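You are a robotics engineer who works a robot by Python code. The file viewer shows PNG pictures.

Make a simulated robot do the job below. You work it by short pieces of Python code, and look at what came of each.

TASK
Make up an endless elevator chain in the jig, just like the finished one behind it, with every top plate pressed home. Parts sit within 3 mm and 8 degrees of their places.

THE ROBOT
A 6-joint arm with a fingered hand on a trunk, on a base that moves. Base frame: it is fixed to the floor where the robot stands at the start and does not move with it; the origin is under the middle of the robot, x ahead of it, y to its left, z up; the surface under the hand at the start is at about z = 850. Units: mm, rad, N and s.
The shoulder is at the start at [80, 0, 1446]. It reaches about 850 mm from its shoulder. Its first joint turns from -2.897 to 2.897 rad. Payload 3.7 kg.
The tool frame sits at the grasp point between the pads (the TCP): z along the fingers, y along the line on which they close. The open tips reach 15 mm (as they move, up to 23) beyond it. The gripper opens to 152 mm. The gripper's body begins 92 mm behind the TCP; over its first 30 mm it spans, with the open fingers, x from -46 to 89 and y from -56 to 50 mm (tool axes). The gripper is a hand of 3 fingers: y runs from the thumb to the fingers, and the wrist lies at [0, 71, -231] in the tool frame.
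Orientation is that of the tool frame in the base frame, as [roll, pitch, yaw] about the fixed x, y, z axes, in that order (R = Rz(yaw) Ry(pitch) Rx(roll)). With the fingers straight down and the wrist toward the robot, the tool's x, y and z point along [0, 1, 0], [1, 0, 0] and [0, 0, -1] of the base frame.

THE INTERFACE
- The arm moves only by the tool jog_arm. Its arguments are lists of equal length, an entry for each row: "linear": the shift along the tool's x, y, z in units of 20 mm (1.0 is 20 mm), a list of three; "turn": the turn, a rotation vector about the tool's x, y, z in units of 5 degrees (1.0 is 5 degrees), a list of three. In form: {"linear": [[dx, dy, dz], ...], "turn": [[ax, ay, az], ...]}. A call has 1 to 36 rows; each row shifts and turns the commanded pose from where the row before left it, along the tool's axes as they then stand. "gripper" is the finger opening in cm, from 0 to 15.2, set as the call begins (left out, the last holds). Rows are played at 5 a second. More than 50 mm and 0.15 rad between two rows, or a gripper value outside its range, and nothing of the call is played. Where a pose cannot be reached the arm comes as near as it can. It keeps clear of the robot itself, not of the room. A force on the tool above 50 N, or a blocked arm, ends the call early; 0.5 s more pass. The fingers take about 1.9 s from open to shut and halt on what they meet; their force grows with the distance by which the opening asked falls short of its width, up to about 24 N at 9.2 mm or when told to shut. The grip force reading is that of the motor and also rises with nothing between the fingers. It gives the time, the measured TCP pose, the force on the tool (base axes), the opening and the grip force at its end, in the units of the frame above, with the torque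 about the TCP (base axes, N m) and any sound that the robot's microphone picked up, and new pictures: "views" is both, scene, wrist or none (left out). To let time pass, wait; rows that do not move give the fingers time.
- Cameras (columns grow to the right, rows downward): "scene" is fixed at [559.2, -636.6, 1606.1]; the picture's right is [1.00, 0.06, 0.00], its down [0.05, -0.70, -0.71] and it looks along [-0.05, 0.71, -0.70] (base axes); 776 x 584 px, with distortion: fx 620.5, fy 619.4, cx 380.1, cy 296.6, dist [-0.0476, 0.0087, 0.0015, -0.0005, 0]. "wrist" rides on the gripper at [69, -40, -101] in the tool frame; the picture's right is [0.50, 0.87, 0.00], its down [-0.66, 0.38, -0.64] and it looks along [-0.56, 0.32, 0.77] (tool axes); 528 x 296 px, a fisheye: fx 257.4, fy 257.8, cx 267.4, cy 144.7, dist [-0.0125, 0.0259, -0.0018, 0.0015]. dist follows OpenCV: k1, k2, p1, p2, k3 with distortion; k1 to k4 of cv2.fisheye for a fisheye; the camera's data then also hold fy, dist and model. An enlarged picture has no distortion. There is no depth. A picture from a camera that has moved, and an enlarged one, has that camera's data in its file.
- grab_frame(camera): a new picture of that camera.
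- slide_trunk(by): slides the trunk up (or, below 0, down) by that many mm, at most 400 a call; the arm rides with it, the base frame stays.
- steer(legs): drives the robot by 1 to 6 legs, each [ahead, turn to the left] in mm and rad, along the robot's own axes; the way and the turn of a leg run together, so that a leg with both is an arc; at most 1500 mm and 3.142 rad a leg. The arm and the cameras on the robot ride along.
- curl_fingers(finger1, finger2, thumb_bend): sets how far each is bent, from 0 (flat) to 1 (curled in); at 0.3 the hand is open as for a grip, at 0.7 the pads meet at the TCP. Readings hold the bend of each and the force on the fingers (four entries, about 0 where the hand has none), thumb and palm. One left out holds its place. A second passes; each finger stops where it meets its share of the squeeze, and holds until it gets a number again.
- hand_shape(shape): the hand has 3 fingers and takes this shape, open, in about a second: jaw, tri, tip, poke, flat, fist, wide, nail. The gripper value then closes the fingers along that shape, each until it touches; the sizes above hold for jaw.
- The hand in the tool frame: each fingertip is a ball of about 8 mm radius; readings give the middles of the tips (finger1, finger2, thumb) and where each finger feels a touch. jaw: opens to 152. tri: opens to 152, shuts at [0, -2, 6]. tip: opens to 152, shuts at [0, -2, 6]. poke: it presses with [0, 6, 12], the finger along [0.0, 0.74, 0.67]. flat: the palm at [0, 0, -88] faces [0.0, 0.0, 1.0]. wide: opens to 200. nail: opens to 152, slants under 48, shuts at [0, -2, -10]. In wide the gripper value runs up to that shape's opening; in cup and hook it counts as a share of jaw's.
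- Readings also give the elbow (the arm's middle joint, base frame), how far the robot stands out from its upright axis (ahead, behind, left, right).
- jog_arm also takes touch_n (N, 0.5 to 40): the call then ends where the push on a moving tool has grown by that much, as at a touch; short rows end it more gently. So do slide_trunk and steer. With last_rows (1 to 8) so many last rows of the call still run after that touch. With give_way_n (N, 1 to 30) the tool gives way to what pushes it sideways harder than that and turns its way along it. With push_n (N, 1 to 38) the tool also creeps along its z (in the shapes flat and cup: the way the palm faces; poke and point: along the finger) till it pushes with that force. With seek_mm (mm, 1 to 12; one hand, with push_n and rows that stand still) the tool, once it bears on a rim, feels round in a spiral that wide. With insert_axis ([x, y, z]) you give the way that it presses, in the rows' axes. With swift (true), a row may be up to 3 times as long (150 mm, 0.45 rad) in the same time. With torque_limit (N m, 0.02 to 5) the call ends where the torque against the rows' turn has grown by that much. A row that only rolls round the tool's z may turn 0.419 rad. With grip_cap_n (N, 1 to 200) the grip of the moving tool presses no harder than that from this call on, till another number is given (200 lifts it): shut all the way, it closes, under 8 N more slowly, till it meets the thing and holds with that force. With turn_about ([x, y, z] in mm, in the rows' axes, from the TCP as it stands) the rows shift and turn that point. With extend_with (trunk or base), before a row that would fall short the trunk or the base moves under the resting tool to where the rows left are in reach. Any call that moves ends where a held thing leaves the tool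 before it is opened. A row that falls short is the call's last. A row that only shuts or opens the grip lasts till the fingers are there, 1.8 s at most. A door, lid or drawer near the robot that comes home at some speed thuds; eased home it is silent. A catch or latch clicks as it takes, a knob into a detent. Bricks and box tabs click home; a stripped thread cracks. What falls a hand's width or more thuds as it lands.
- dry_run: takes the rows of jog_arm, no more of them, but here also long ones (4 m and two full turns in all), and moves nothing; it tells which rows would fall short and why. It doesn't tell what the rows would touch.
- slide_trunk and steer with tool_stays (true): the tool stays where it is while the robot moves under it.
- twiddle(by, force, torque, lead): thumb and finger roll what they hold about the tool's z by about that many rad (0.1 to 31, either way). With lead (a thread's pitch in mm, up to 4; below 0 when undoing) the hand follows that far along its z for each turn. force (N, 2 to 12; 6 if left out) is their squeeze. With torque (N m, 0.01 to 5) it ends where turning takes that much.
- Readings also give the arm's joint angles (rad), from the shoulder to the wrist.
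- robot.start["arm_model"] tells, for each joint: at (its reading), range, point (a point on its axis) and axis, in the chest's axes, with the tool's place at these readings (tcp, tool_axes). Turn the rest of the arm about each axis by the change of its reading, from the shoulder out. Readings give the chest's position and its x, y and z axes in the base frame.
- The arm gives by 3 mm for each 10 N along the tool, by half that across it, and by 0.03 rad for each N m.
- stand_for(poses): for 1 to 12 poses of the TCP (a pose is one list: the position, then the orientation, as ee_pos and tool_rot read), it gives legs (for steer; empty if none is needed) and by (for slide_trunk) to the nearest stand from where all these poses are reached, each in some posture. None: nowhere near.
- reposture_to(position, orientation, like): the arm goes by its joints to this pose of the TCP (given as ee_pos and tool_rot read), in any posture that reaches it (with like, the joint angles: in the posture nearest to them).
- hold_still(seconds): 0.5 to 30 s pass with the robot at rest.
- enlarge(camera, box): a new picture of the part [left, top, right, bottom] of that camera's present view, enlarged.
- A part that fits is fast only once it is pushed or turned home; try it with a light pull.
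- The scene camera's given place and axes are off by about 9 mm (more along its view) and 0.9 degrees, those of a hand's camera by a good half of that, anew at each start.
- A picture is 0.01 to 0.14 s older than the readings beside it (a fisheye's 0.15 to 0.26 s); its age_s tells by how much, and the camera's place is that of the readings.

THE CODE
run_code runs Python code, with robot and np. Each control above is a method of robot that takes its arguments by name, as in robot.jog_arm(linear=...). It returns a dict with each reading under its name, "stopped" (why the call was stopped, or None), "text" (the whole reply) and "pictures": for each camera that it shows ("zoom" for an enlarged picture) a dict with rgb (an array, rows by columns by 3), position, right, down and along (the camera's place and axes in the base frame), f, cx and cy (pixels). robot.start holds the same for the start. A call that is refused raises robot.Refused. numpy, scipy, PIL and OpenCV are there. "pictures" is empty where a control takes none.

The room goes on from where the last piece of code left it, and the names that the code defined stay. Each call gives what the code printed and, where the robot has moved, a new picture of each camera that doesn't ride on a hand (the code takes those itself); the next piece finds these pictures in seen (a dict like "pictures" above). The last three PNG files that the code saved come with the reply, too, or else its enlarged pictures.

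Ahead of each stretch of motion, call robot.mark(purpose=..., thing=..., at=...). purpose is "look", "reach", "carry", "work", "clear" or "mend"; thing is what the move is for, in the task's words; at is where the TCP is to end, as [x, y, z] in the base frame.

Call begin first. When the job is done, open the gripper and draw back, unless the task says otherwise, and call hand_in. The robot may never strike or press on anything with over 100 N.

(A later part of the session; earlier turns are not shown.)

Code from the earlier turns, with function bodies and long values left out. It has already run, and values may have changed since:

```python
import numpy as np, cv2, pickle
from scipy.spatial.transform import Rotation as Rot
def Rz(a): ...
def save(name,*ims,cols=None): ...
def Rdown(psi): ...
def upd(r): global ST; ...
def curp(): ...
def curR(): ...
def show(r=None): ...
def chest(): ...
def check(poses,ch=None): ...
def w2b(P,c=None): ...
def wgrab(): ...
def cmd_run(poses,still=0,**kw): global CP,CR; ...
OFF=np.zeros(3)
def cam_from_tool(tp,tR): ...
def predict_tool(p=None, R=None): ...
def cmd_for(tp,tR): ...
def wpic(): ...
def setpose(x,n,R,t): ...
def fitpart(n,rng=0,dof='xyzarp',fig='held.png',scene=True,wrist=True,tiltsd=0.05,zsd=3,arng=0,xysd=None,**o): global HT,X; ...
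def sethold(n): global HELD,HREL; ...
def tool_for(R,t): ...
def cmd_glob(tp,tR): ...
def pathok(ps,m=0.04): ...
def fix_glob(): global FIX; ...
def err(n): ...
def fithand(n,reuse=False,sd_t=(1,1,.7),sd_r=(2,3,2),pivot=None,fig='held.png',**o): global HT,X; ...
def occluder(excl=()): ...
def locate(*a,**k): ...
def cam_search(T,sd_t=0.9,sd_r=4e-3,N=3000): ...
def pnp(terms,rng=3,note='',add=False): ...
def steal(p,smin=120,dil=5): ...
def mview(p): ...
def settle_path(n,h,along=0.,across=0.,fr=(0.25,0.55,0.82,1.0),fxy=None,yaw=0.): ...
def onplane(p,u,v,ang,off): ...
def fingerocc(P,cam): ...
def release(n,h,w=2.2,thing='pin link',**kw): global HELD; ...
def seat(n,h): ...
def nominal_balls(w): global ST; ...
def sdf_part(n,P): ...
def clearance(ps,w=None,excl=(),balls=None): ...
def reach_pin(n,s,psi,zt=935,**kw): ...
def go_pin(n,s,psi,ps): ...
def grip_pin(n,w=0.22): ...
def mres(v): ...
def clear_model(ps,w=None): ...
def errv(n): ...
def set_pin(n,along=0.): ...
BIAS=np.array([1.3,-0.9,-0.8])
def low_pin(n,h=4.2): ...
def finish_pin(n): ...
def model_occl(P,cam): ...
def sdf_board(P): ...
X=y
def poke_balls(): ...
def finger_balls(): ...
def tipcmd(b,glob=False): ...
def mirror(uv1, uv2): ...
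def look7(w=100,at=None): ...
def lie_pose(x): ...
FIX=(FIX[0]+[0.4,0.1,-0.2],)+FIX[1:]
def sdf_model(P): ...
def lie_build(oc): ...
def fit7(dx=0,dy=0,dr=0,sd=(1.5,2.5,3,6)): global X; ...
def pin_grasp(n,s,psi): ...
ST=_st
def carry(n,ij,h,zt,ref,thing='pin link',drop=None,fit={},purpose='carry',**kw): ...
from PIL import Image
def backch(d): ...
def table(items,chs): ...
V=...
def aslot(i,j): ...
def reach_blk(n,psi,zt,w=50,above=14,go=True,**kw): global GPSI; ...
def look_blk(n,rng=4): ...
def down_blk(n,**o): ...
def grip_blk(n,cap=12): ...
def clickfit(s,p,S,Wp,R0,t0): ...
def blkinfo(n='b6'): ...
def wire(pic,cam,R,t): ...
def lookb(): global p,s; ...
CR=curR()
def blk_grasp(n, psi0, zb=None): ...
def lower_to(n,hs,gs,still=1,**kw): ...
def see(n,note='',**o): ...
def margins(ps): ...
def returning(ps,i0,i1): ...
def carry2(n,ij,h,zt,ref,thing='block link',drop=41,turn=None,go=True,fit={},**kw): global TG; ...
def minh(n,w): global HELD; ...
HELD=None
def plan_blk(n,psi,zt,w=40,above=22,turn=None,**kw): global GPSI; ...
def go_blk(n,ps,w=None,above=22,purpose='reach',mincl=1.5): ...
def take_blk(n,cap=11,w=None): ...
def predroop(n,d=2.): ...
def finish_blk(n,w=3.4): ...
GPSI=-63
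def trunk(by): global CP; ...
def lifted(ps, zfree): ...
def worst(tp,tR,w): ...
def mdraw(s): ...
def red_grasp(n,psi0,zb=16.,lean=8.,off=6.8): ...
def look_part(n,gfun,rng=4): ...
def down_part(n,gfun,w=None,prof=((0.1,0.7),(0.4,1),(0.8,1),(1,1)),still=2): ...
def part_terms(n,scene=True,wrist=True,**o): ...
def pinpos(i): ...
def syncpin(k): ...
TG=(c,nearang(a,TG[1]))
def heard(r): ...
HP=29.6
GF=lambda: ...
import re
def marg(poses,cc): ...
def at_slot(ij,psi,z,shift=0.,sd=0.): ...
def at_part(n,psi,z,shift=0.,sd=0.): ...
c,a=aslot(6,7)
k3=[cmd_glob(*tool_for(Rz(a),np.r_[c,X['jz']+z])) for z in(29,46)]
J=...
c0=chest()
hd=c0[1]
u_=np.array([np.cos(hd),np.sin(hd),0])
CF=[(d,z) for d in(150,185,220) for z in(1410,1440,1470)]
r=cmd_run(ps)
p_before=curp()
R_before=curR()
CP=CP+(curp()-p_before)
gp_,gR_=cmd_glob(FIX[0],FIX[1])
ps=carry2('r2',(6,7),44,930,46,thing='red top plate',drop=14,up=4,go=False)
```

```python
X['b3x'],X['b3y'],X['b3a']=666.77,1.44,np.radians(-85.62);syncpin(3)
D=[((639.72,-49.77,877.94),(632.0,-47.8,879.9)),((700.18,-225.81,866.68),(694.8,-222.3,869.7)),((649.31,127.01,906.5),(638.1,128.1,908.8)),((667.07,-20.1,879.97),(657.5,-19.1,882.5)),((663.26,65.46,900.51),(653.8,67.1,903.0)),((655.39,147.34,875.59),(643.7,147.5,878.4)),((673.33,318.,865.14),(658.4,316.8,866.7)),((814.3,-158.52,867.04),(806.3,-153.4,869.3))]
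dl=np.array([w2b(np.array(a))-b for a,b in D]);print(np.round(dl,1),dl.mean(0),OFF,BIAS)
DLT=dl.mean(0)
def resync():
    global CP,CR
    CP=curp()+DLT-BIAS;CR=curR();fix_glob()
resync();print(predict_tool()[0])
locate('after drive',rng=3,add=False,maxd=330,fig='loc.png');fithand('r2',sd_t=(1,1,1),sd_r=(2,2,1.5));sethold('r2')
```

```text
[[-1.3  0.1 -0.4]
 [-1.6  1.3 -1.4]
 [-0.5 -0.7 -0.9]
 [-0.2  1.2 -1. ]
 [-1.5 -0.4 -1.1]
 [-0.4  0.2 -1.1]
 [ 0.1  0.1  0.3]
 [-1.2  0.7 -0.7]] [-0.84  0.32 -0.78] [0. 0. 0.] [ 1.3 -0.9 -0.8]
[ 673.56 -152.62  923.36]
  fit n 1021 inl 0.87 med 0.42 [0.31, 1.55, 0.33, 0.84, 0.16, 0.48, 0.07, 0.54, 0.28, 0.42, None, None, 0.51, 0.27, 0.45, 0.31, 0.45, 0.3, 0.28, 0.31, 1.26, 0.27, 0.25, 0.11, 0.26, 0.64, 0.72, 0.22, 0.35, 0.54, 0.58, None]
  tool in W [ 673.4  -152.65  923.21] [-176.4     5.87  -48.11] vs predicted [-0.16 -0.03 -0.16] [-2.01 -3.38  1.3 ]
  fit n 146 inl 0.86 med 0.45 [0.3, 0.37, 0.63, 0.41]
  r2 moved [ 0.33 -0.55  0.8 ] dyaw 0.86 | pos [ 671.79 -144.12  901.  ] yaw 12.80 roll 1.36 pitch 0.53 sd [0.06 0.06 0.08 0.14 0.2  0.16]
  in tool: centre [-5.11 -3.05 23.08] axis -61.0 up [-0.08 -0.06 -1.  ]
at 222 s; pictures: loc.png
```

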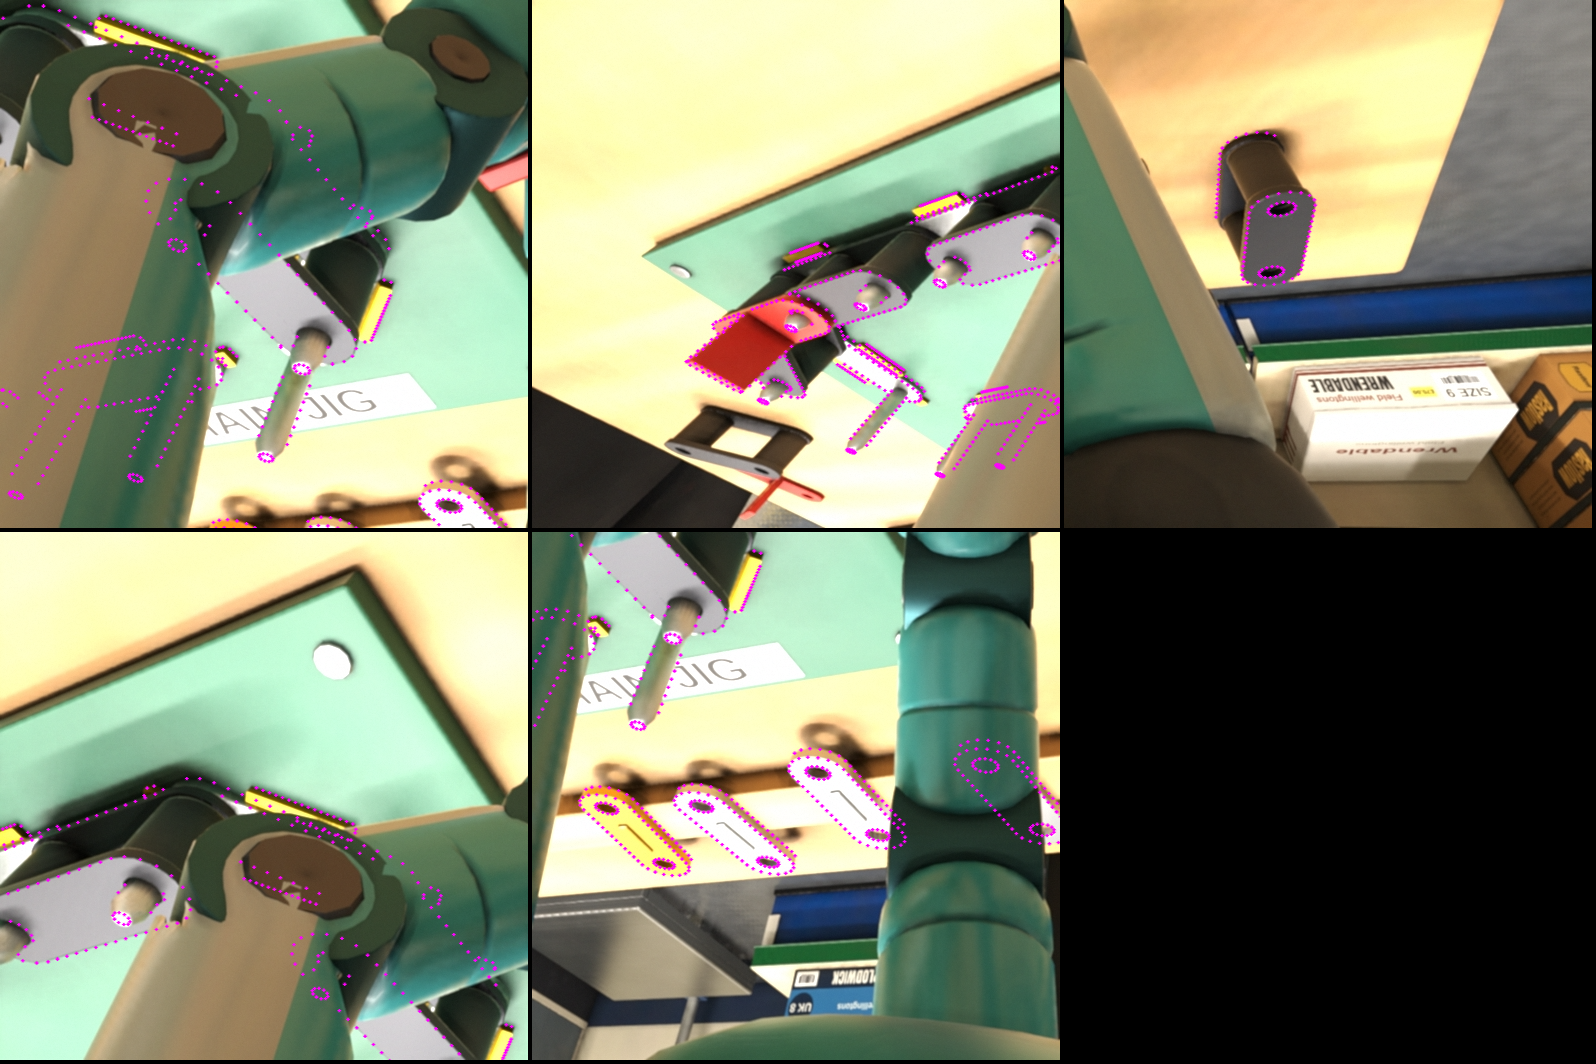

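```python
carry2('r2',(6,7),43.5,930,46,thing='red top plate',drop=14,up=4)
save('a.png',Image.open('held.png').convert('RGB').__array__())
```

```text
goal [648.65 -36.95 923.84] [-176.58    4.47  -14.72]
 path: rows 9 margins [2.29 1.42 0.69 2.1  0.43 1.16] elbow x 295 maxdq 0.06
 clearance: [('p2', (9.1, 7, 'load')), ('b4', (14.4, 8, 'load')), ('b3', (14.4, 8, 'load')), ('p4', (30.0, 8, 'load'))]
 model clearance 91 at row 8
t225.3 pos [650.5, -37.4, 923.0] rot [-176.59    4.41  -14.9 ] F [-1.2, -0.9, -0.5] M [-0.02, 0.02, -0.01] w 3.0 gf 6.8 ff [4.0, 7.0, 0.0, 0.1, 7.1, 0.0] stop None
   reading-cmd [ 1.85 -0.45 -0.84]
  tips [[6.7, 4.3, 6.0], [-7.3, 3.2, 6.2], [-0.8, -10.5, 6.3]]
  fit n 1266 inl 0.83 med 0.46 [0.51, 0.45, 0.55, 0.6, 0.29, 0.29, 0.4, 0.63, 0.48, 0.77, 0.62, None, 1.13, 0.77, 0.66, 0.35, 0.26, None, 0.5, 0.15, 0.31, None, 0.24, 0.7, 0.41, None, 0.27, 0.37, 0.26, 0.7, None, 0.51, 1.2, 0.2, 0.5, 0.91]
  tool in W [659.37 -40.23 920.61] [-176.56    4.37  -15.76] vs predicted [ 0.08 -0.1  -1.29] [ 0.43 -1.14 -2.95]
  fit n 164 inl 0.89 med 0.30 [0.23, 0.34, 0.3, 0.31]
  r2 moved [-0.08  0.21  0.18] dyaw -1.26 | pos [653.92 -33.9  898.39] yaw 43.91 roll 0.68 pitch -0.47 sd [0.03 0.02 0.03 0.06 0.1  0.08]
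  in tool: centre [-5.26 -3.24 22.92] axis -59.8 up [-0.07 -0.05 -1.  ]
  err along 0.13 across 0.06 yaw -1.43 height 42.39 roll 0.68 pitch -0.47
Traceback (most recent call last):
  File "code167", line 2, in <module>
    save('a.png',Image.open('held.png').convert('RGB').__array__())
                 ^^^^^^^^^^^^^^^^^^^^^^^^^^^^^^^^^^^^^^^^^^^^^^^
AttributeError: 'Image' object has no attribute '__array__'
at 225 s; pictures: scene
```

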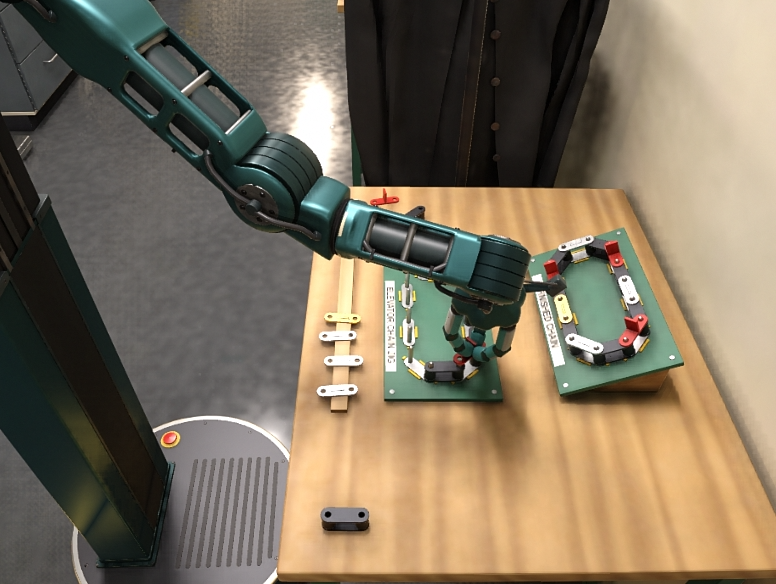

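```python
r=lower_to('r2',[41,39.5,37.5,35.3],[0.8,1,1,1],touch_n=3);see('r2')
def press_red(n):
    e=errv(n);assert abs(e[0])<1.2 and abs(e[1])<1.2 and e[2]<36.8
    robot.mark(purpose='work',thing='red top plate',at=(CP-[0,0,e[2]-HP]).tolist())
    r=lower_to(n,[33.5,31.5,29.5,27.7,26.2],[1]*5,still=2);heard(r);see(n)
    return r
r=press_red('r2')
```

```text
t226.8 pos [651.2, -37.3, 915.5] rot [-177.27    4.07  -13.18] F [-1.1, 1.0, 0.0] M [0.04, -0.03, 0.02] w 1.8 gf 6.4 ff [3.9, 8.1, 0.1, 0.0, 7.9, 0.0] stop None
   reading-cmd [ 2.51 -0.68 -1.42]
  fit n 1243 inl 0.82 med 0.45 [0.5, 0.62, 0.74, 0.69, 0.31, 0.25, 0.44, 0.78, 1.05, 0.94, 0.7, 0.29, 0.32, 0.79, 0.23, None, 0.27, 0.23, 0.51, None, 0.19, 0.61, None, 0.67, 1.17, 0.5, 0.89, 0.28, 0.63, 0.53, None, 0.25, 0.28]
  tool in W [659.94 -40.04 913.18] [-177.23    4.1   -14.08] vs predicted [ 0.52 -0.13 -0.44] [1.61 0.95 5.06]
  fit n 126 inl 0.90 med 0.33 [0.31, 0.42, 0.23, 0.41]
  r2 moved [-0.08  0.17 -0.29] dyaw 0.49 | pos [654.26 -33.99 890.59] yaw 46.11 roll 0.74 pitch -0.15 sd [0.04 0.03 0.03 0.07 0.09 0.09]
  in tool: centre [-5.36 -3.37 23.22] axis -60.3 up [-0.06 -0.04 -1.  ]
  err along 0.31 across -0.25 yaw 0.78 height 34.59 roll 0.74 pitch -0.15
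t228.7 pos [650.9, -37.7, 910.4] rot [-177.79    3.55  -14.09] F [-0.1, -0.6, 2.7] M [0.03, 0.03, 0.0] w 3.4 gf 9.9 ff [6.7, 9.9, 0.0, 0.0, 9.8, 0.0] stop None
   reading-cmd [ 2.85 -1.19  1.68]
  heard: snap | F [-0.1, -0.6, 2.7] mean [-0.52, -0.07, 3.35]
  fit n 1379 inl 0.82 med 0.47 [0.17, None, 0.63, 0.8, 0.63, 0.45, 0.76, 0.6, 0.7, 0.34, 0.24, 0.35, 0.65, 0.93, 0.91, 0.73, 0.35, 0.46, 0.67, 0.47, None, 0.26, 0.55, 0.65, 0.93, 0.16, 0.78, 0.8, 1.27, 0.16, 0.33, 0.67, None, 0.29, 0.32]
  tool in W [659.66 -39.95 907.36] [-177.83    3.56  -14.96] vs predicted [ 0.36 -0.03  2.47] [-1.52  0.95 -1.1 ]
  fit n 116 inl 0.97 med 0.27 [0.23, 0.34, 0.23, 0.32]
  r2 moved [-0.29  0.02  1.27] dyaw 0.32 | pos [653.92 -34.08 885.93] yaw 45.60 roll 0.45 pitch 0.33 sd [0.03 0.03 0.03 0.06 0.09 0.08]
  in tool: centre [-5.72 -3.36 21.98] axis -60.6 up [-0.05 -0.04 -1.  ]
  err along 0.01 across -0.07 yaw 0.26 height 29.93 roll 0.45 pitch 0.33
at 229 s; pictures: scene
```

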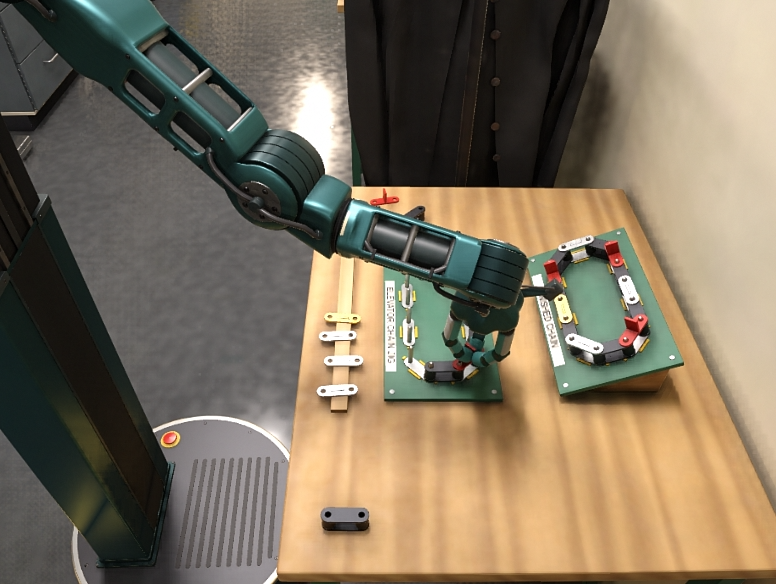

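```python
HP=29.8
def pull_release(n,up=5.2,back=2.7,w=1.4,thing='red top plate'):
    r=cmd_run([(CP+[0,0,d],CR) for d in(up*0.55,up)],still=3);heard(r);f=r['mean force'][2]
    r=cmd_run([(CP-[0,0,back],CR)],still=0)
    if f<-1.3: release(n,HP,w=w,thing=thing);seat(n,HP)
    return f
print(pull_release('r2'))
```

```text
t230.2 pos [651.4, -37.6, 912.8] rot [-177.96    3.61  -14.09] F [0.2, -0.2, -3.1] M [-0.02, -0.02, 0.02] w 3.4 gf 10.0 ff [6.4, 9.3, 0.0, 0.1, 9.0, 0.0] stop None
   reading-cmd [ 3.35 -1.09 -1.12]
  heard: None | F [0.2, -0.2, -3.1] mean [-0.54, 0.27, -2.61]
t230.9 pos [651.8, -37.9, 910.9] rot [-177.96    3.61  -14.04] F [-0.3, -0.7, -0.2] M [-0.02, -0.02, 0.03] w 2.6 gf 7.0 ff [3.7, 8.1, 0.0, 0.0, 7.7, 0.0] stop None
   reading-cmd [ 3.75 -1.39 -0.32]
t232.3 pos [651.6, -37.8, 910.9] rot [-177.96    3.61  -14.09] F [-0.4, 0.2, 0.0] M [-0.01, -0.01, -0.01] w 13.5 gf 0.0 ff [0.0, 0.0, 0.0, 0.0, 0.0, 0.0] stop None
   reading-cmd [ 3.55 -1.29 -0.32]
  fit n 1331 inl 0.84 med 0.45 [0.2, 0.62, 0.59, 1.51, 0.53, 0.51, 0.61, 0.68, 0.41, 0.26, 0.37, 0.8, 1.31, 0.88, 0.62, 0.36, 0.67, 0.63, 0.44, None, 0.27, 0.54, None, 0.62, 1.34, 0.42, 0.98, 0.16, 0.48, 0.68, None, 0.22, 0.28]
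  tool in W [659.96 -39.7  908.6 ] [-177.94    3.58  -14.95] vs predicted [ 0.3   0.24 -1.29] [-1.67  0.9   0.3 ]
  fit n 178 inl 0.88 med 0.29 [0.27, 0.39, 0.23, 0.39]
  r2 moved [0.1  0.1  0.16] dyaw 0.51 | pos [653.97 -33.94 885.96] yaw 45.85 roll 0.26 pitch 0.16 sd [0.03 0.02 0.02 0.06 0.09 0.08]
  err along 0.14 across -0.00 yaw 0.51 height 29.96 roll 0.26 pitch 0.16
-2.61
at 232 s; pictures: scene
```

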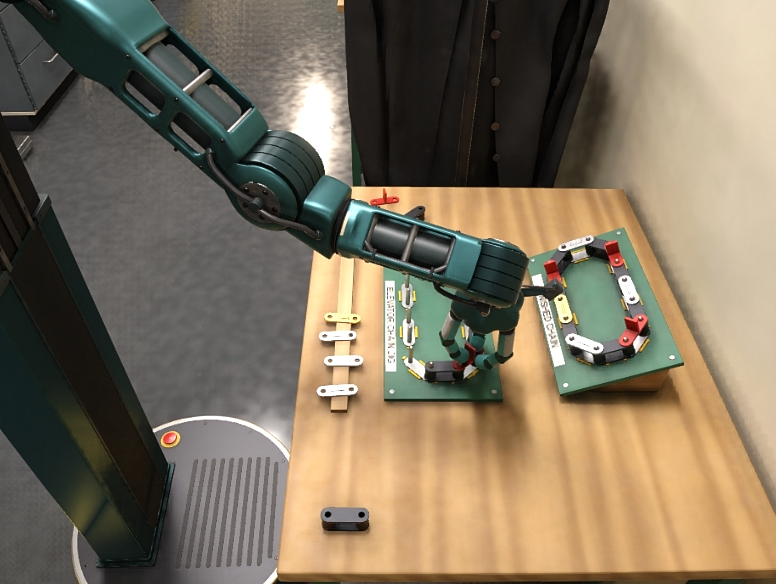

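```python
robot.mark(purpose='clear',thing='red top plate',at=(CP+[0,0,22]).tolist())
r=cmd_run([(CP+[0,0,d],CR) for d in(6,16,22)])
ps=plan_blk('b1',-87,905,w=40,up=0,via=[(CP[0]-15,CP[1]-40,CP[2])],vstart=14)
go_blk('b1',ps,40)
```

```text
t233.2 pos [650.6, -37.8, 933.0] rot [-177.96    3.61  -14.04] F [0.1, 0.5, -0.4] M [0.03, 0.02, -0.03] w 13.5 gf 0.1 ff [0.1, 0.0, 0.0, 0.1, 0.1, 0.1] stop None
   reading-cmd [ 2.55 -1.29 -0.22]
 end finger thumb goal [ 510.24 -282.42  891.17]
 path: rows 15 margins [1.94 1.47 0.88 2.13 0.38 0.77] elbow x 165 maxdq 0.08
[[ 645.7  -42.6  933.2  -15. ]
 [ 638.5  -59.6  932.7  -18.1]
 [ 627.4  -82.9  931.2  -23.6]
 [ 614.9 -106.3  928.9  -30.5]
 [ 603.  -126.8  926.3  -37.4]
 [ 591.6 -146.   923.7  -44.3]
 [ 580.4 -164.8  921.1  -51.2]
 [ 569.2 -183.6  918.5  -58. ]
 [ 557.5 -203.2  915.9  -64.9]
 [ 544.9 -224.3  913.   -71.8]
 [ 531.  -247.6  909.7  -78.4]
 [ 518.6 -268.3  906.   -83.1]
 [ 511.6 -280.1  901.9  -85.1]
 [ 510.2 -282.4  895.3  -85.5]
 [ 510.2 -282.4  891.2  -85.5]]
 clearance: [('r2', (4.1, 2, 'hand')), ('b1', (8.3, 15, 'hand')), ('p2', (23.5, 1, 'hand')), ('p4', (30.3, 2, 'hand'))]
 model clearance 102 at row 0
 clearance: [('r2', (4.1, 2, 'hand')), ('b1', (8.3, 15, 'hand')), ('p2', (23.5, 1, 'hand')), ('p4', (30.3, 2, 'hand'))]
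 model clearance 102 at row 0
t236.9 pos [513.9, -285.0, 890.5] rot [-179.85    0.11  -85.71] F [-1.3, -1.2, 0.6] M [0.02, 0.0, -0.01] w 40.2 gf 0.0 ff [0.0, 0.1, 0.0, 0.0, 0.0, 0.0] stop None
   reading-cmd [ 3.66 -2.58 -0.67]
  fit n 125 inl 1.00 med 0.18 [0.21, 0.17]
  tool in W [ 516.55 -286.91  887.61] [179.81   0.3  -86.47] vs predicted [ 0.79 -0.93 -1.33] [ 5.1  3.6 -2. ]
  fit n 136 inl 0.99 med 0.14 [0.12, 0.21]
  b1 moved [-0.08  0.03 -0.19] dyaw 0.12 | pos [ 494.65 -287.3   847.55] yaw 3.76 roll -0.15 pitch 0.17 sd [0.03 0.02 0.04 0.04 0.05 0.06]
  to go [ -0.87   1.   -20.67] [-0.29 -0.21  0.23]
at 237 s; pictures: scene, held.png
```

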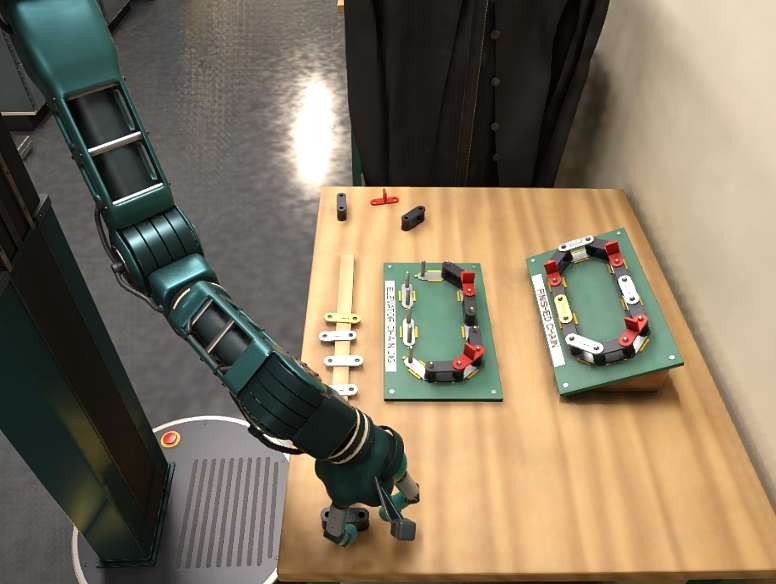

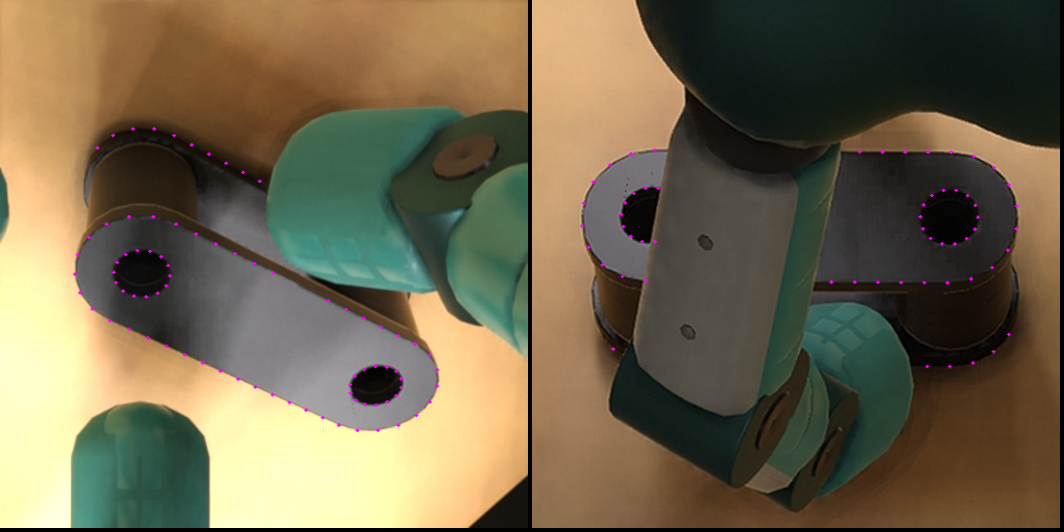

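```python
def safe_locate(*a,**k):
    global FIX
    try: locate(*a,**k)
    except ValueError:
        print('  no landmarks');tp,tR=predict_tool();FIX=(tp,tR,CP.copy(),CR.copy());globals()['CURCAM']=cam_from_tool(tp,tR)
def take_blk(n,cap=11,w=None):
    tp,tR,sf=blk_grasp(n,GPSI);p0=FIX[0]
    ps=[cmd_for(p0+(tp-p0)*[g,g,f],tR) for f,g in((0.18,0.8),(0.55,1),(0.86,1),(1,1))]
    cl=clearance(ps,w);assert all(c[1][0]>1 for c in cl if c[0]!=n);pathok(ps)
    r=cmd_run(ps,still=1,**({} if w is None else dict(gripper=w/10)));assert not r['stopped']
    locate('at '+n,maxd=330)
    r=cmd_run([],still=3,gripper=0.9,grip_cap_n=cap);print('  tips',r['fingertips'],r.get('touch'))
    e=np.sign(np.array([np.cos(X[n+'a']),np.sin(X[n+'a'])])@(tp[:2]-[X[n+'x'],X[n+'y']]))
    globals()['wpic']=wgrab() if False else wpic
    try: locate(n+' gripped',excl=[n],maxd=330)
    except ValueError: print('  no landmarks')
    fithand(n,pivot=(21*e,0,13),sd_t=(1,1,.6),sd_r=(1.5,1.5,2));sethold(n)
take_blk('b1')
for n in('p3','p4','p5','p1'): fitpart(n,dof='xya',wrist=False,fig='p.png')
for n in('b4','b6','b2','b3'): fitpart(n,dof='xya',wrist=False,fig='p.png')
for i in range(14): print(i,np.round(pinpos(i)-V[i],2))
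```

```text
clearance: [('b1', (4.0, 4, 'hand'))]
t238.0 pos [511.4, -283.1, 868.5] rot [-179.51   -0.46  -85.2 ] F [0.4, 0.5, 0.5] M [0.02, -0.01, 0.0] w 40.2 gf 0.0 ff [0.0, 0.0, 0.0, 0.0, 0.1, 0.0] stop None
   reading-cmd [ 2.05 -1.67 -2.22]
  fit n 436 inl 0.84 med 0.35 [0.06, 1.0, None, 0.62, 0.45, 0.58, 0.09, 0.39, 0.3, 0.26, None, None, 0.72]
  tool in W [ 515.2  -285.39  868.64] [-179.62   -0.49  -85.96] vs predicted [-0.47  0.52  1.69] [-8.06 -7.21  4.92]
t239.4 pos [511.2, -282.9, 868.3] rot [-179.51   -0.46  -85.2 ] F [-0.5, -0.2, 0.1] M [0.01, 0.0, -0.01] w 17.9 gf 7.6 ff [6.0, 4.9, 0.0, 0.1, 5.8, 0.0] stop None
   reading-cmd [ 1.85 -1.47 -2.42]
  tips [[13.2, 8.0, 4.8], [-12.6, 7.0, 5.3], [-0.1, -14.8, 4.8]] [[8.0, 4.2, 4.8], [-7.8, 4.1, 4.6], [1.0, -9.1, 4.6]]
  fit n 340 inl 0.83 med 0.54 [0.4, 0.77, None, 0.81, 0.51, 0.24, 0.12, 0.48, None, None, 0.63, None, None, 0.67]
  tool in W [ 515.6  -286.61  868.13] [-179.54   -0.83  -85.98] vs predicted [ 0.4  -1.21 -0.5 ] [-5.91 -1.87 -0.31]
  fit n 120 inl 0.73 med 0.48 [0.18, 0.45, 0.82]
  b1 moved [-0.76 -0.31  1.37] dyaw 1.00 | pos [ 493.89 -287.6   848.92] yaw 4.76 roll 0.07 pitch 0.34 sd [0.12 0.12 0.12 0.16 0.21 0.19]
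  in tool: centre [-0.81 21.88 19.03] axis -90.7 up [ 0.02 -0.01 -1.  ]
  fit n 112 inl 0.97 med 0.19 [0.19]
  p3 moved [ 0.02 -0.2   0.  ] dyaw 0.03 | pos [562.78  37.   856.  ] yaw 93.49 roll 0.00 pitch 0.00 sd [0.01 0.03 0.03]
  fit n 91 inl 0.97 med 0.20 [0.2]
  p4 moved [0.02 0.03 0.  ] dyaw -0.15 | pos [582.59 -39.26 856.  ] yaw -42.52 roll 0.00 pitch 0.00 sd [0.02 0.02 0.07]
  fit n 109 inl 0.98 med 0.24 [0.24]
  p5 moved [-0.   -0.15  0.  ] dyaw 0.08 | pos [557.05 120.86 856.  ] yaw -86.38 roll 0.00 pitch 0.00 sd [0.01 0.05 0.04]
  fit n 85 inl 0.89 med 0.29 [0.29]
  p1 moved [ 0.02 -0.04  0.  ] dyaw -0.43 | pos [602.98 173.78 856.  ] yaw 4.32 roll 0.00 pitch 0.00 sd [0.02 0.06 0.19]
  fit n 46 inl 0.87 med 0.22 [0.22]
  b4 moved [0.5 0.2 0. ] dyaw -0.25 | pos [619.13 -50.81 858.95] yaw 6.09 roll 0.00 pitch 0.00 sd [0.04 0.03 0.1 ]
  fit n 42 inl 0.95 med 0.23 [0.23]
  b6 moved [0.29 0.35 0.  ] dyaw -0.51 | pos [640.02 161.68 858.95] yaw -40.55 roll 0.00 pitch 0.00 sd [0.05 0.05 0.14]
  fit n 37 inl 0.95 med 0.37 [0.37]
  b2 moved [-0.23  0.31  0.  ] dyaw -1.12 | pos [660.53  86.04 858.95] yaw -86.62 roll 0.00 pitch 0.00 sd [0.06 0.12 0.25]
  fit n 25 inl 0.96 med 0.21 [0.21]
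  b3 moved [0.1  0.52 0.  ] dyaw 0.22 | pos [666.87   1.96 858.95] yaw -85.40 roll 0.00 pitch 0.00 sd [0.03 0.12 0.13]
0 [0.42 0.42]
1 [0.22 0.41]
2 [ 0.52 -0.15]
3 [ 0.21 -0.17]
4 [0.53 0.13]
5 [ 0.25 -0.3 ]
6 [0.11 1.29]
7 [ 1.35 -0.4 ]
8 [ 0.84 -0.44]
9 [0.24 0.37]
10 [0.62 0.39]
11 [ 0.04 -0.  ]
12 [-0.22 -0.31]
13 [-0.57 -0.5 ]
at 239 s; pictures: scene, held.png, p.png
```

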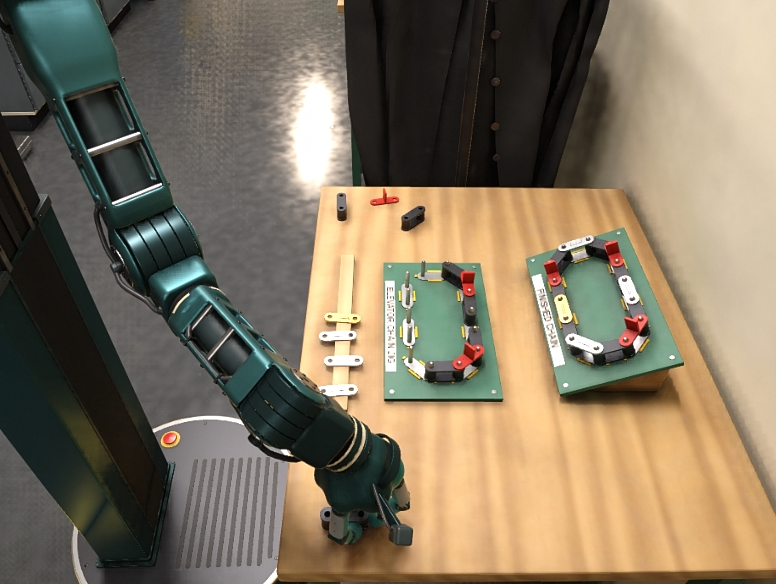

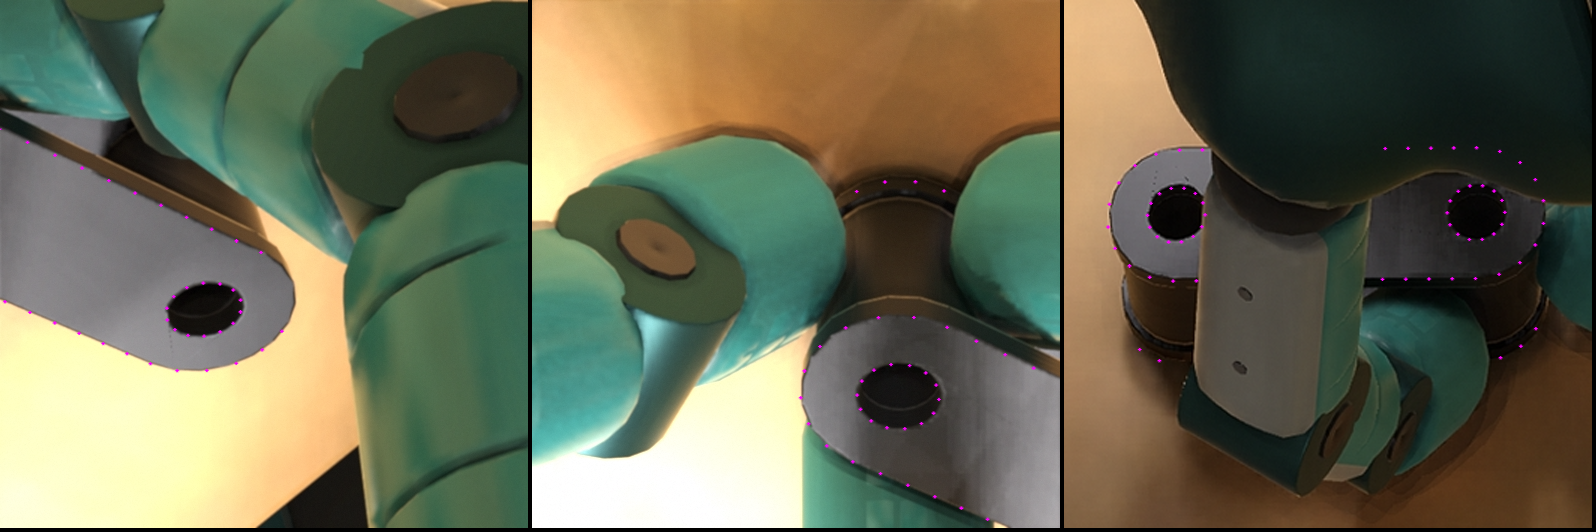

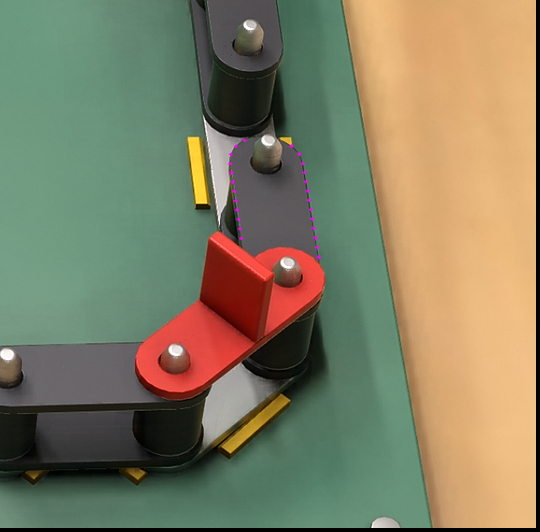

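```python
fithand('b1',pivot=(21,0,13),sd_t=(.7,.7,.6),sd_r=(1,1,1),scene=False);sethold('b1');predroop('b1',1.5)
ps=carry2('b1',(3,4),44.5,929,94,up=14,go=False);print(np.round([np.r_[p,np.degrees(Rot.from_matrix(R).as_euler('xyz'))] for p,R in ps]))
```

```text
fit n 70 inl 0.94 med 0.26 [0.21, 0.29]
  b1 moved [ 0.74 -0.62  0.78] dyaw -0.68 | pos [ 494.63 -288.22  849.71] yaw 4.08 roll -0.03 pitch -0.48 sd [0.08 0.08 0.1  0.08 0.13 0.11]
  in tool: centre [-0.13 21.18 18.26] axis -90.0 up [ 0.01  0.   -1.  ]
  in tool: centre [-0.14 20.83 18.8 ] axis -90.0 up [ 0.01  0.03 -1.  ]
 goal [553.38  17.93 920.81] [178.52  -0.77   5.21]
 path: rows 19 margins [1.94 1.39 0.94 2.16 0.12 0.74] elbow x 163 maxdq 0.11
 clearance: [('p4', (9.8, 18, 'load')), ('p3', (9.8, 18, 'load')), ('b4', (27.5, 18, 'load')), ('r2', (49.1, 15, 'hand'))]
 model clearance 151 at row 18
[[ 509. -281.  877. -180.   -0.  -85.]
 [ 509. -281.  896. -180.   -0.  -85.]
 [ 510. -275.  923. -180.   -0.  -84.]
 [ 515. -243.  929. -180.   -0.  -78.]
 [ 519. -219.  929.  180.   -1.  -71.]
 [ 522. -197.  929.  180.   -1.  -64.]
 [ 525. -177.  929.  180.   -1.  -57.]
 [ 527. -158.  929.  180.   -1.  -50.]
 [ 530. -140.  929.  180.   -1.  -43.]
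 [ 533. -122.  929.  179.   -1.  -36.]
 [ 536. -104.  929.  179.   -1.  -29.]
 [ 538.  -85.  929.  179.   -1.  -23.]
 [ 541.  -65.  929.  179.   -1.  -16.]
 [ 544.  -43.  929.  179.   -1.   -9.]
 [ 548.  -19.  929.  179.   -1.   -2.]
 [ 551.    1.  928.  179.   -1.    2.]
 [ 553.   13.  926.  179.   -1.    5.]
 [ 553.   18.  924.  179.   -1.    5.]
 [ 553.   18.  921.  179.   -1.    5.]]
at 239 s; pictures: held.png
```

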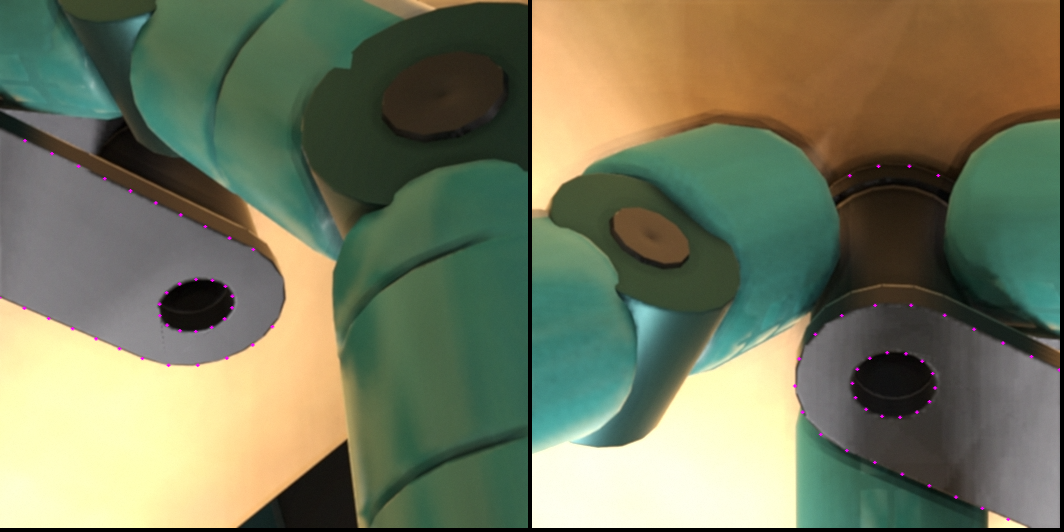

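```python
carry2('b1',(3,4),44.5,929,94,up=14,drop=18)
```

```text
goal [553.38  17.93 920.81] [178.52  -0.77   5.21]
 path: rows 19 margins [1.94 1.39 0.94 2.16 0.12 0.74] elbow x 163 maxdq 0.11
 clearance: [('p4', (9.8, 18, 'load')), ('p3', (9.8, 18, 'load')), ('b4', (27.5, 18, 'load')), ('r2', (49.1, 15, 'hand'))]
 model clearance 151 at row 18
t244.5 pos [557.7, 15.7, 920.4] rot [178.42  -0.8    5.44] F [0.2, -0.2, -1.0] M [0.01, -0.02, 0.01] w 17.8 gf 11.0 ff [10.3, 7.0, 0.1, 0.0, 9.3, 0.0] stop None
   reading-cmd [ 4.32 -2.23 -0.41]
  tips [[13.3, 7.3, 5.2], [-11.7, 6.6, 3.6], [-0.1, -14.8, 4.8]]
  fit n 781 inl 0.85 med 0.39 [0.34, 0.37, 0.3, 0.77, 0.51, 0.11, 0.74, 0.51, 0.19, 0.57, 0.95, 0.35, 0.5, 1.17, 0.33, 0.29, 1.26, 0.37]
  tool in W [565.04  15.44 918.21] [178.54  -0.97   4.64] vs predicted [ 1.14 -1.31 -0.54] [ 1.19 -2.78  5.14]
  fit n 153 inl 0.76 med 0.46 [0.27, 0.65, 0.55]
  b1 moved [-0.26  0.96 -3.73] dyaw -3.22 | pos [566.68  -4.82 896.22] yaw 91.46 roll 0.58 pitch -1.57 sd [0.12 0.06 0.04 0.1  0.26 0.13]
  in tool: centre [-0.38 19.75 22.5 ] axis -86.8 up [ 0.03  0.05 -1.  ]
  err along -0.40 across -1.02 yaw -2.92 height 40.22 roll 0.58 pitch -1.57
at 244 s; pictures: scene, held.png
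```

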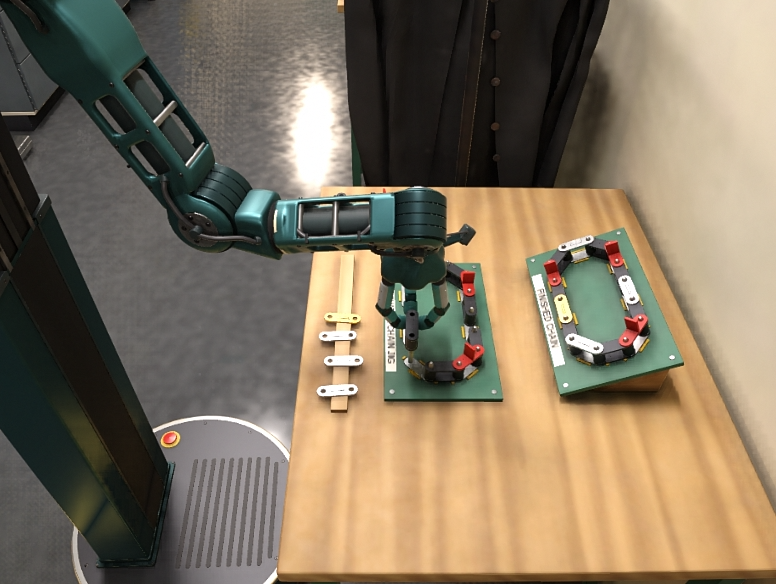

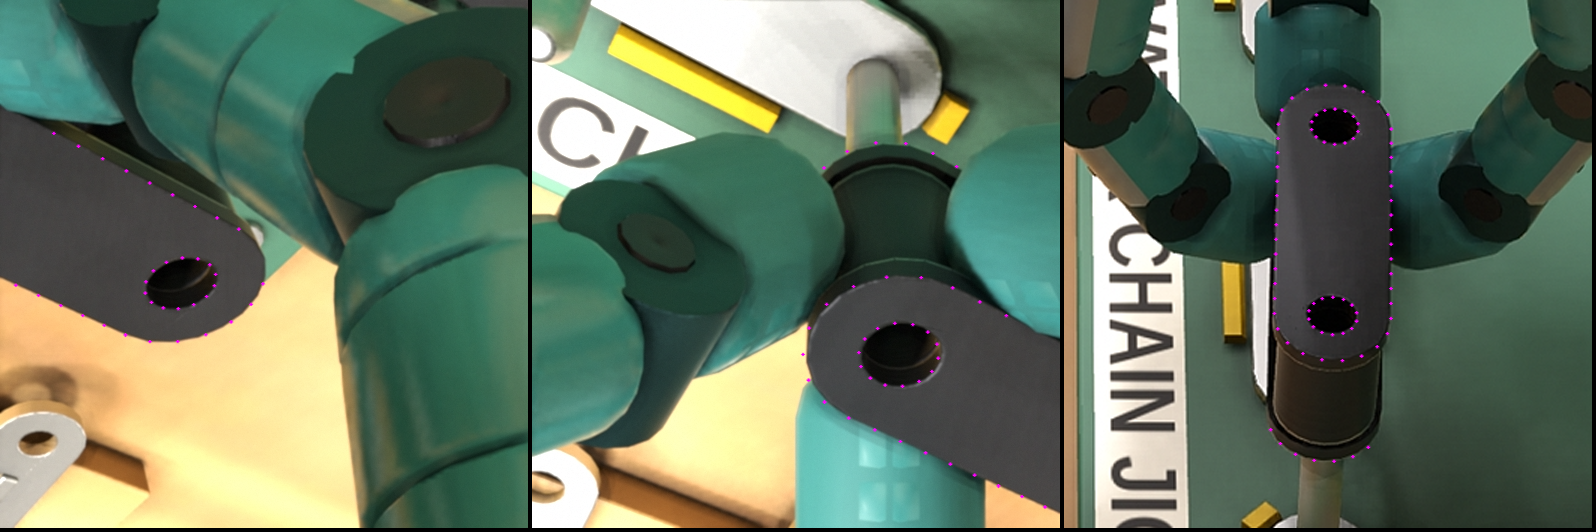

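```python
see('b1',sd_r=(2,2,1));
r=lower_to('b1',[40.5,40.2,39,36.5,33.5,30],[0.6,1,1,1,1,1],touch_n=5);see('b1');minh('b1',34)
```

```text
fit n 780 inl 0.82 med 0.41 [0.31, 0.35, 0.19, 0.44, 1.23, 0.35, 0.84, 0.3, 0.17, 0.55, 0.45, 0.53, 0.52, 1.38, 0.33, 0.32, 0.61, 0.35]
  tool in W [565.06  15.42 918.26] [178.58  -0.97   4.64] vs predicted [ 0.02 -0.02  0.05] [ 0.69  0.02 -0.05]
  fit n 147 inl 0.78 med 0.47 [0.31, 0.75, 0.48]
  b1 moved [-0.02  0.01 -0.03] dyaw 0.10 | pos [566.68  -4.8  896.22] yaw 91.55 roll 0.59 pitch -1.38 sd [0.11 0.05 0.04 0.11 0.24 0.13]
  in tool: centre [-0.4  19.74 22.53] axis -86.9 up [ 0.03  0.05 -1.  ]
  err along -0.39 across -1.02 yaw -2.83 height 40.22 roll 0.59 pitch -1.38
t246.4 pos [553.4, 18.0, 910.4] rot [177.04  -1.26   8.08] F [0.3, -0.5, -0.4] M [0.01, -0.01, -0.01] w 17.4 gf 10.5 ff [10.2, 6.6, 0.1, 0.0, 9.1, 0.0] stop None
   reading-cmd [ 2.32 -0.6   0.21]
  fit n 861 inl 0.85 med 0.47 [0.29, 0.7, 0.35, 0.74, 0.59, 0.21, 0.55, 0.53, 0.32, 0.72, 1.56, 0.08, 0.64, 0.52, 0.31, 0.48, 0.38, 0.58, 0.51, 0.2, None, 0.59, 0.53]
  tool in W [562.12  16.69 907.64] [177.11  -1.39   7.28] vs predicted [-0.63  0.56  0.11] [-1.25  1.67 -3.73]
  fit n 154 inl 0.90 med 0.36 [0.24, 0.33, 0.41]
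  b1 moved [ 0.67 -0.08  0.04] dyaw 0.36 | pos [565.56  -4.05 886.17] yaw 94.52 roll -1.19 pitch -0.16 sd [0.08 0.05 0.04 0.07 0.16 0.1 ]
  in tool: centre [ 0.26 19.9  22.51] axis -87.2 up [ 0.    0.05 -1.  ]
  err along 0.45 across 0.04 yaw 0.15 height 30.17 roll -1.19 pitch -0.16
3.8 [('p3', -8.6)]
8 [('p3', -7.3)]
12 [('p3', -4.9)]
16 [('p3', -1.7)]
20 [('p3', 0.1)]
24 [('p3', 2.1)]
at 246 s; pictures: scene, held.png
```

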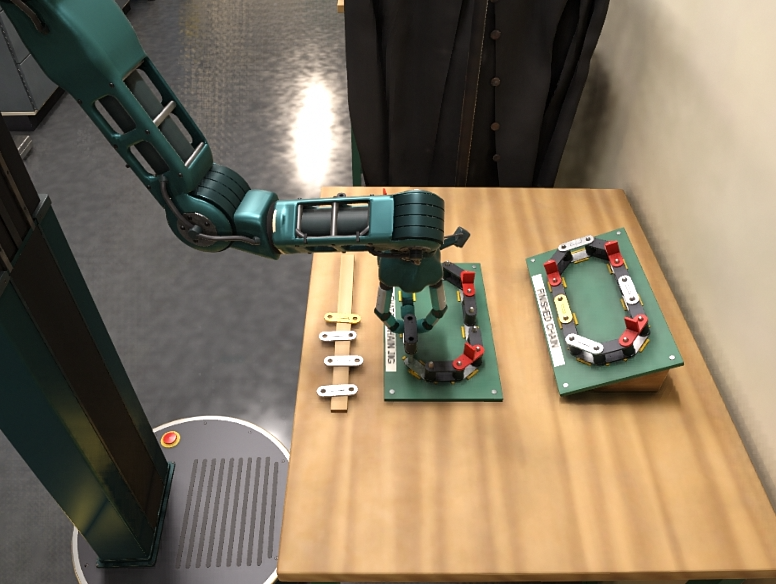

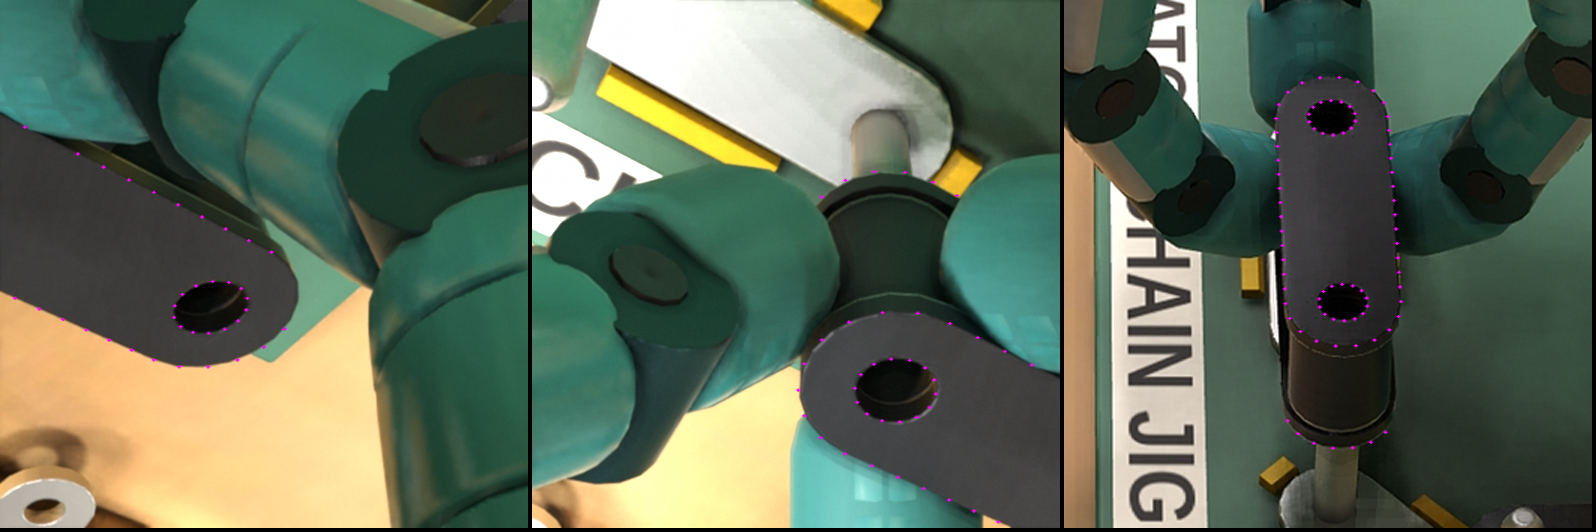

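```python
def drop_blk(n,hs):
    global HELD
    r=lower_to(n,hs,[0.7]+[1]*(len(hs)-1),still=0)
    robot.mark(purpose='clear',thing='block link',at=CP.tolist())
    r=cmd_run([],still=3,gripper=3.4);heard(r)
    HELD=None;c,a=TG;setpose(X,n,Rz(a),np.r_[c,X['jz']+3])
    locate('open '+n,excl=[n]);fithand(n,pivot=(0,0,0),sd_t=(.7,.7,2),sd_r=(1,1,1.2));err(n)
drop_blk('b1',[28,24.5,22])
```

```text
t247.5 pos [554.1, 17.3, 901.8] rot [177.16  -0.34   8.14] F [0.0, -0.1, -1.5] M [0.01, -0.01, -0.01] w 17.9 gf 11.1 ff [10.0, 6.4, 0.0, 0.0, 9.2, 0.1] stop None
   reading-cmd [ 2.46 -0.98 -0.27]
t249.0 pos [554.3, 17.3, 901.8] rot [177.16  -0.34   8.14] F [-0.4, 0.1, -0.1] M [0.0, -0.03, 0.01] w 35.0 gf 0.0 ff [0.0, 0.1, 0.0, 0.0, 0.0, 0.1] stop None
   reading-cmd [ 2.66 -0.98 -0.27]
  heard: None | F [-0.4, 0.1, -0.1] mean [-0.02, -0.08, -0.45]
  fit n 817 inl 0.84 med 0.43 [0.18, 0.59, 0.4, 1.07, 0.12, 0.44, 0.43, 0.36, 1.04, None, 0.08, 0.35, 0.43, 0.25, 0.53, 0.29, 0.51, 0.19, None, 0.4, 0.42]
  tool in W [563.1   16.9  899.41] [177.05  -0.63   7.35] vs predicted [ 0.41  0.55 -0.03] [ 1.6  -7.48  3.69]
  fit n 100 inl 0.87 med 0.33 [0.19, 0.54]
  b1 moved [0.3  0.63 0.24] dyaw -0.05 | pos [565.93  -3.87 859.24] yaw 94.32 roll -0.51 pitch 0.13 sd [0.06 0.07 0.05 0.09 0.15 0.12]
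  err along 0.61 across -0.35 yaw -0.05 height 3.24 roll -0.51 pitch 0.13
at 249 s; pictures: scene, held.png
```

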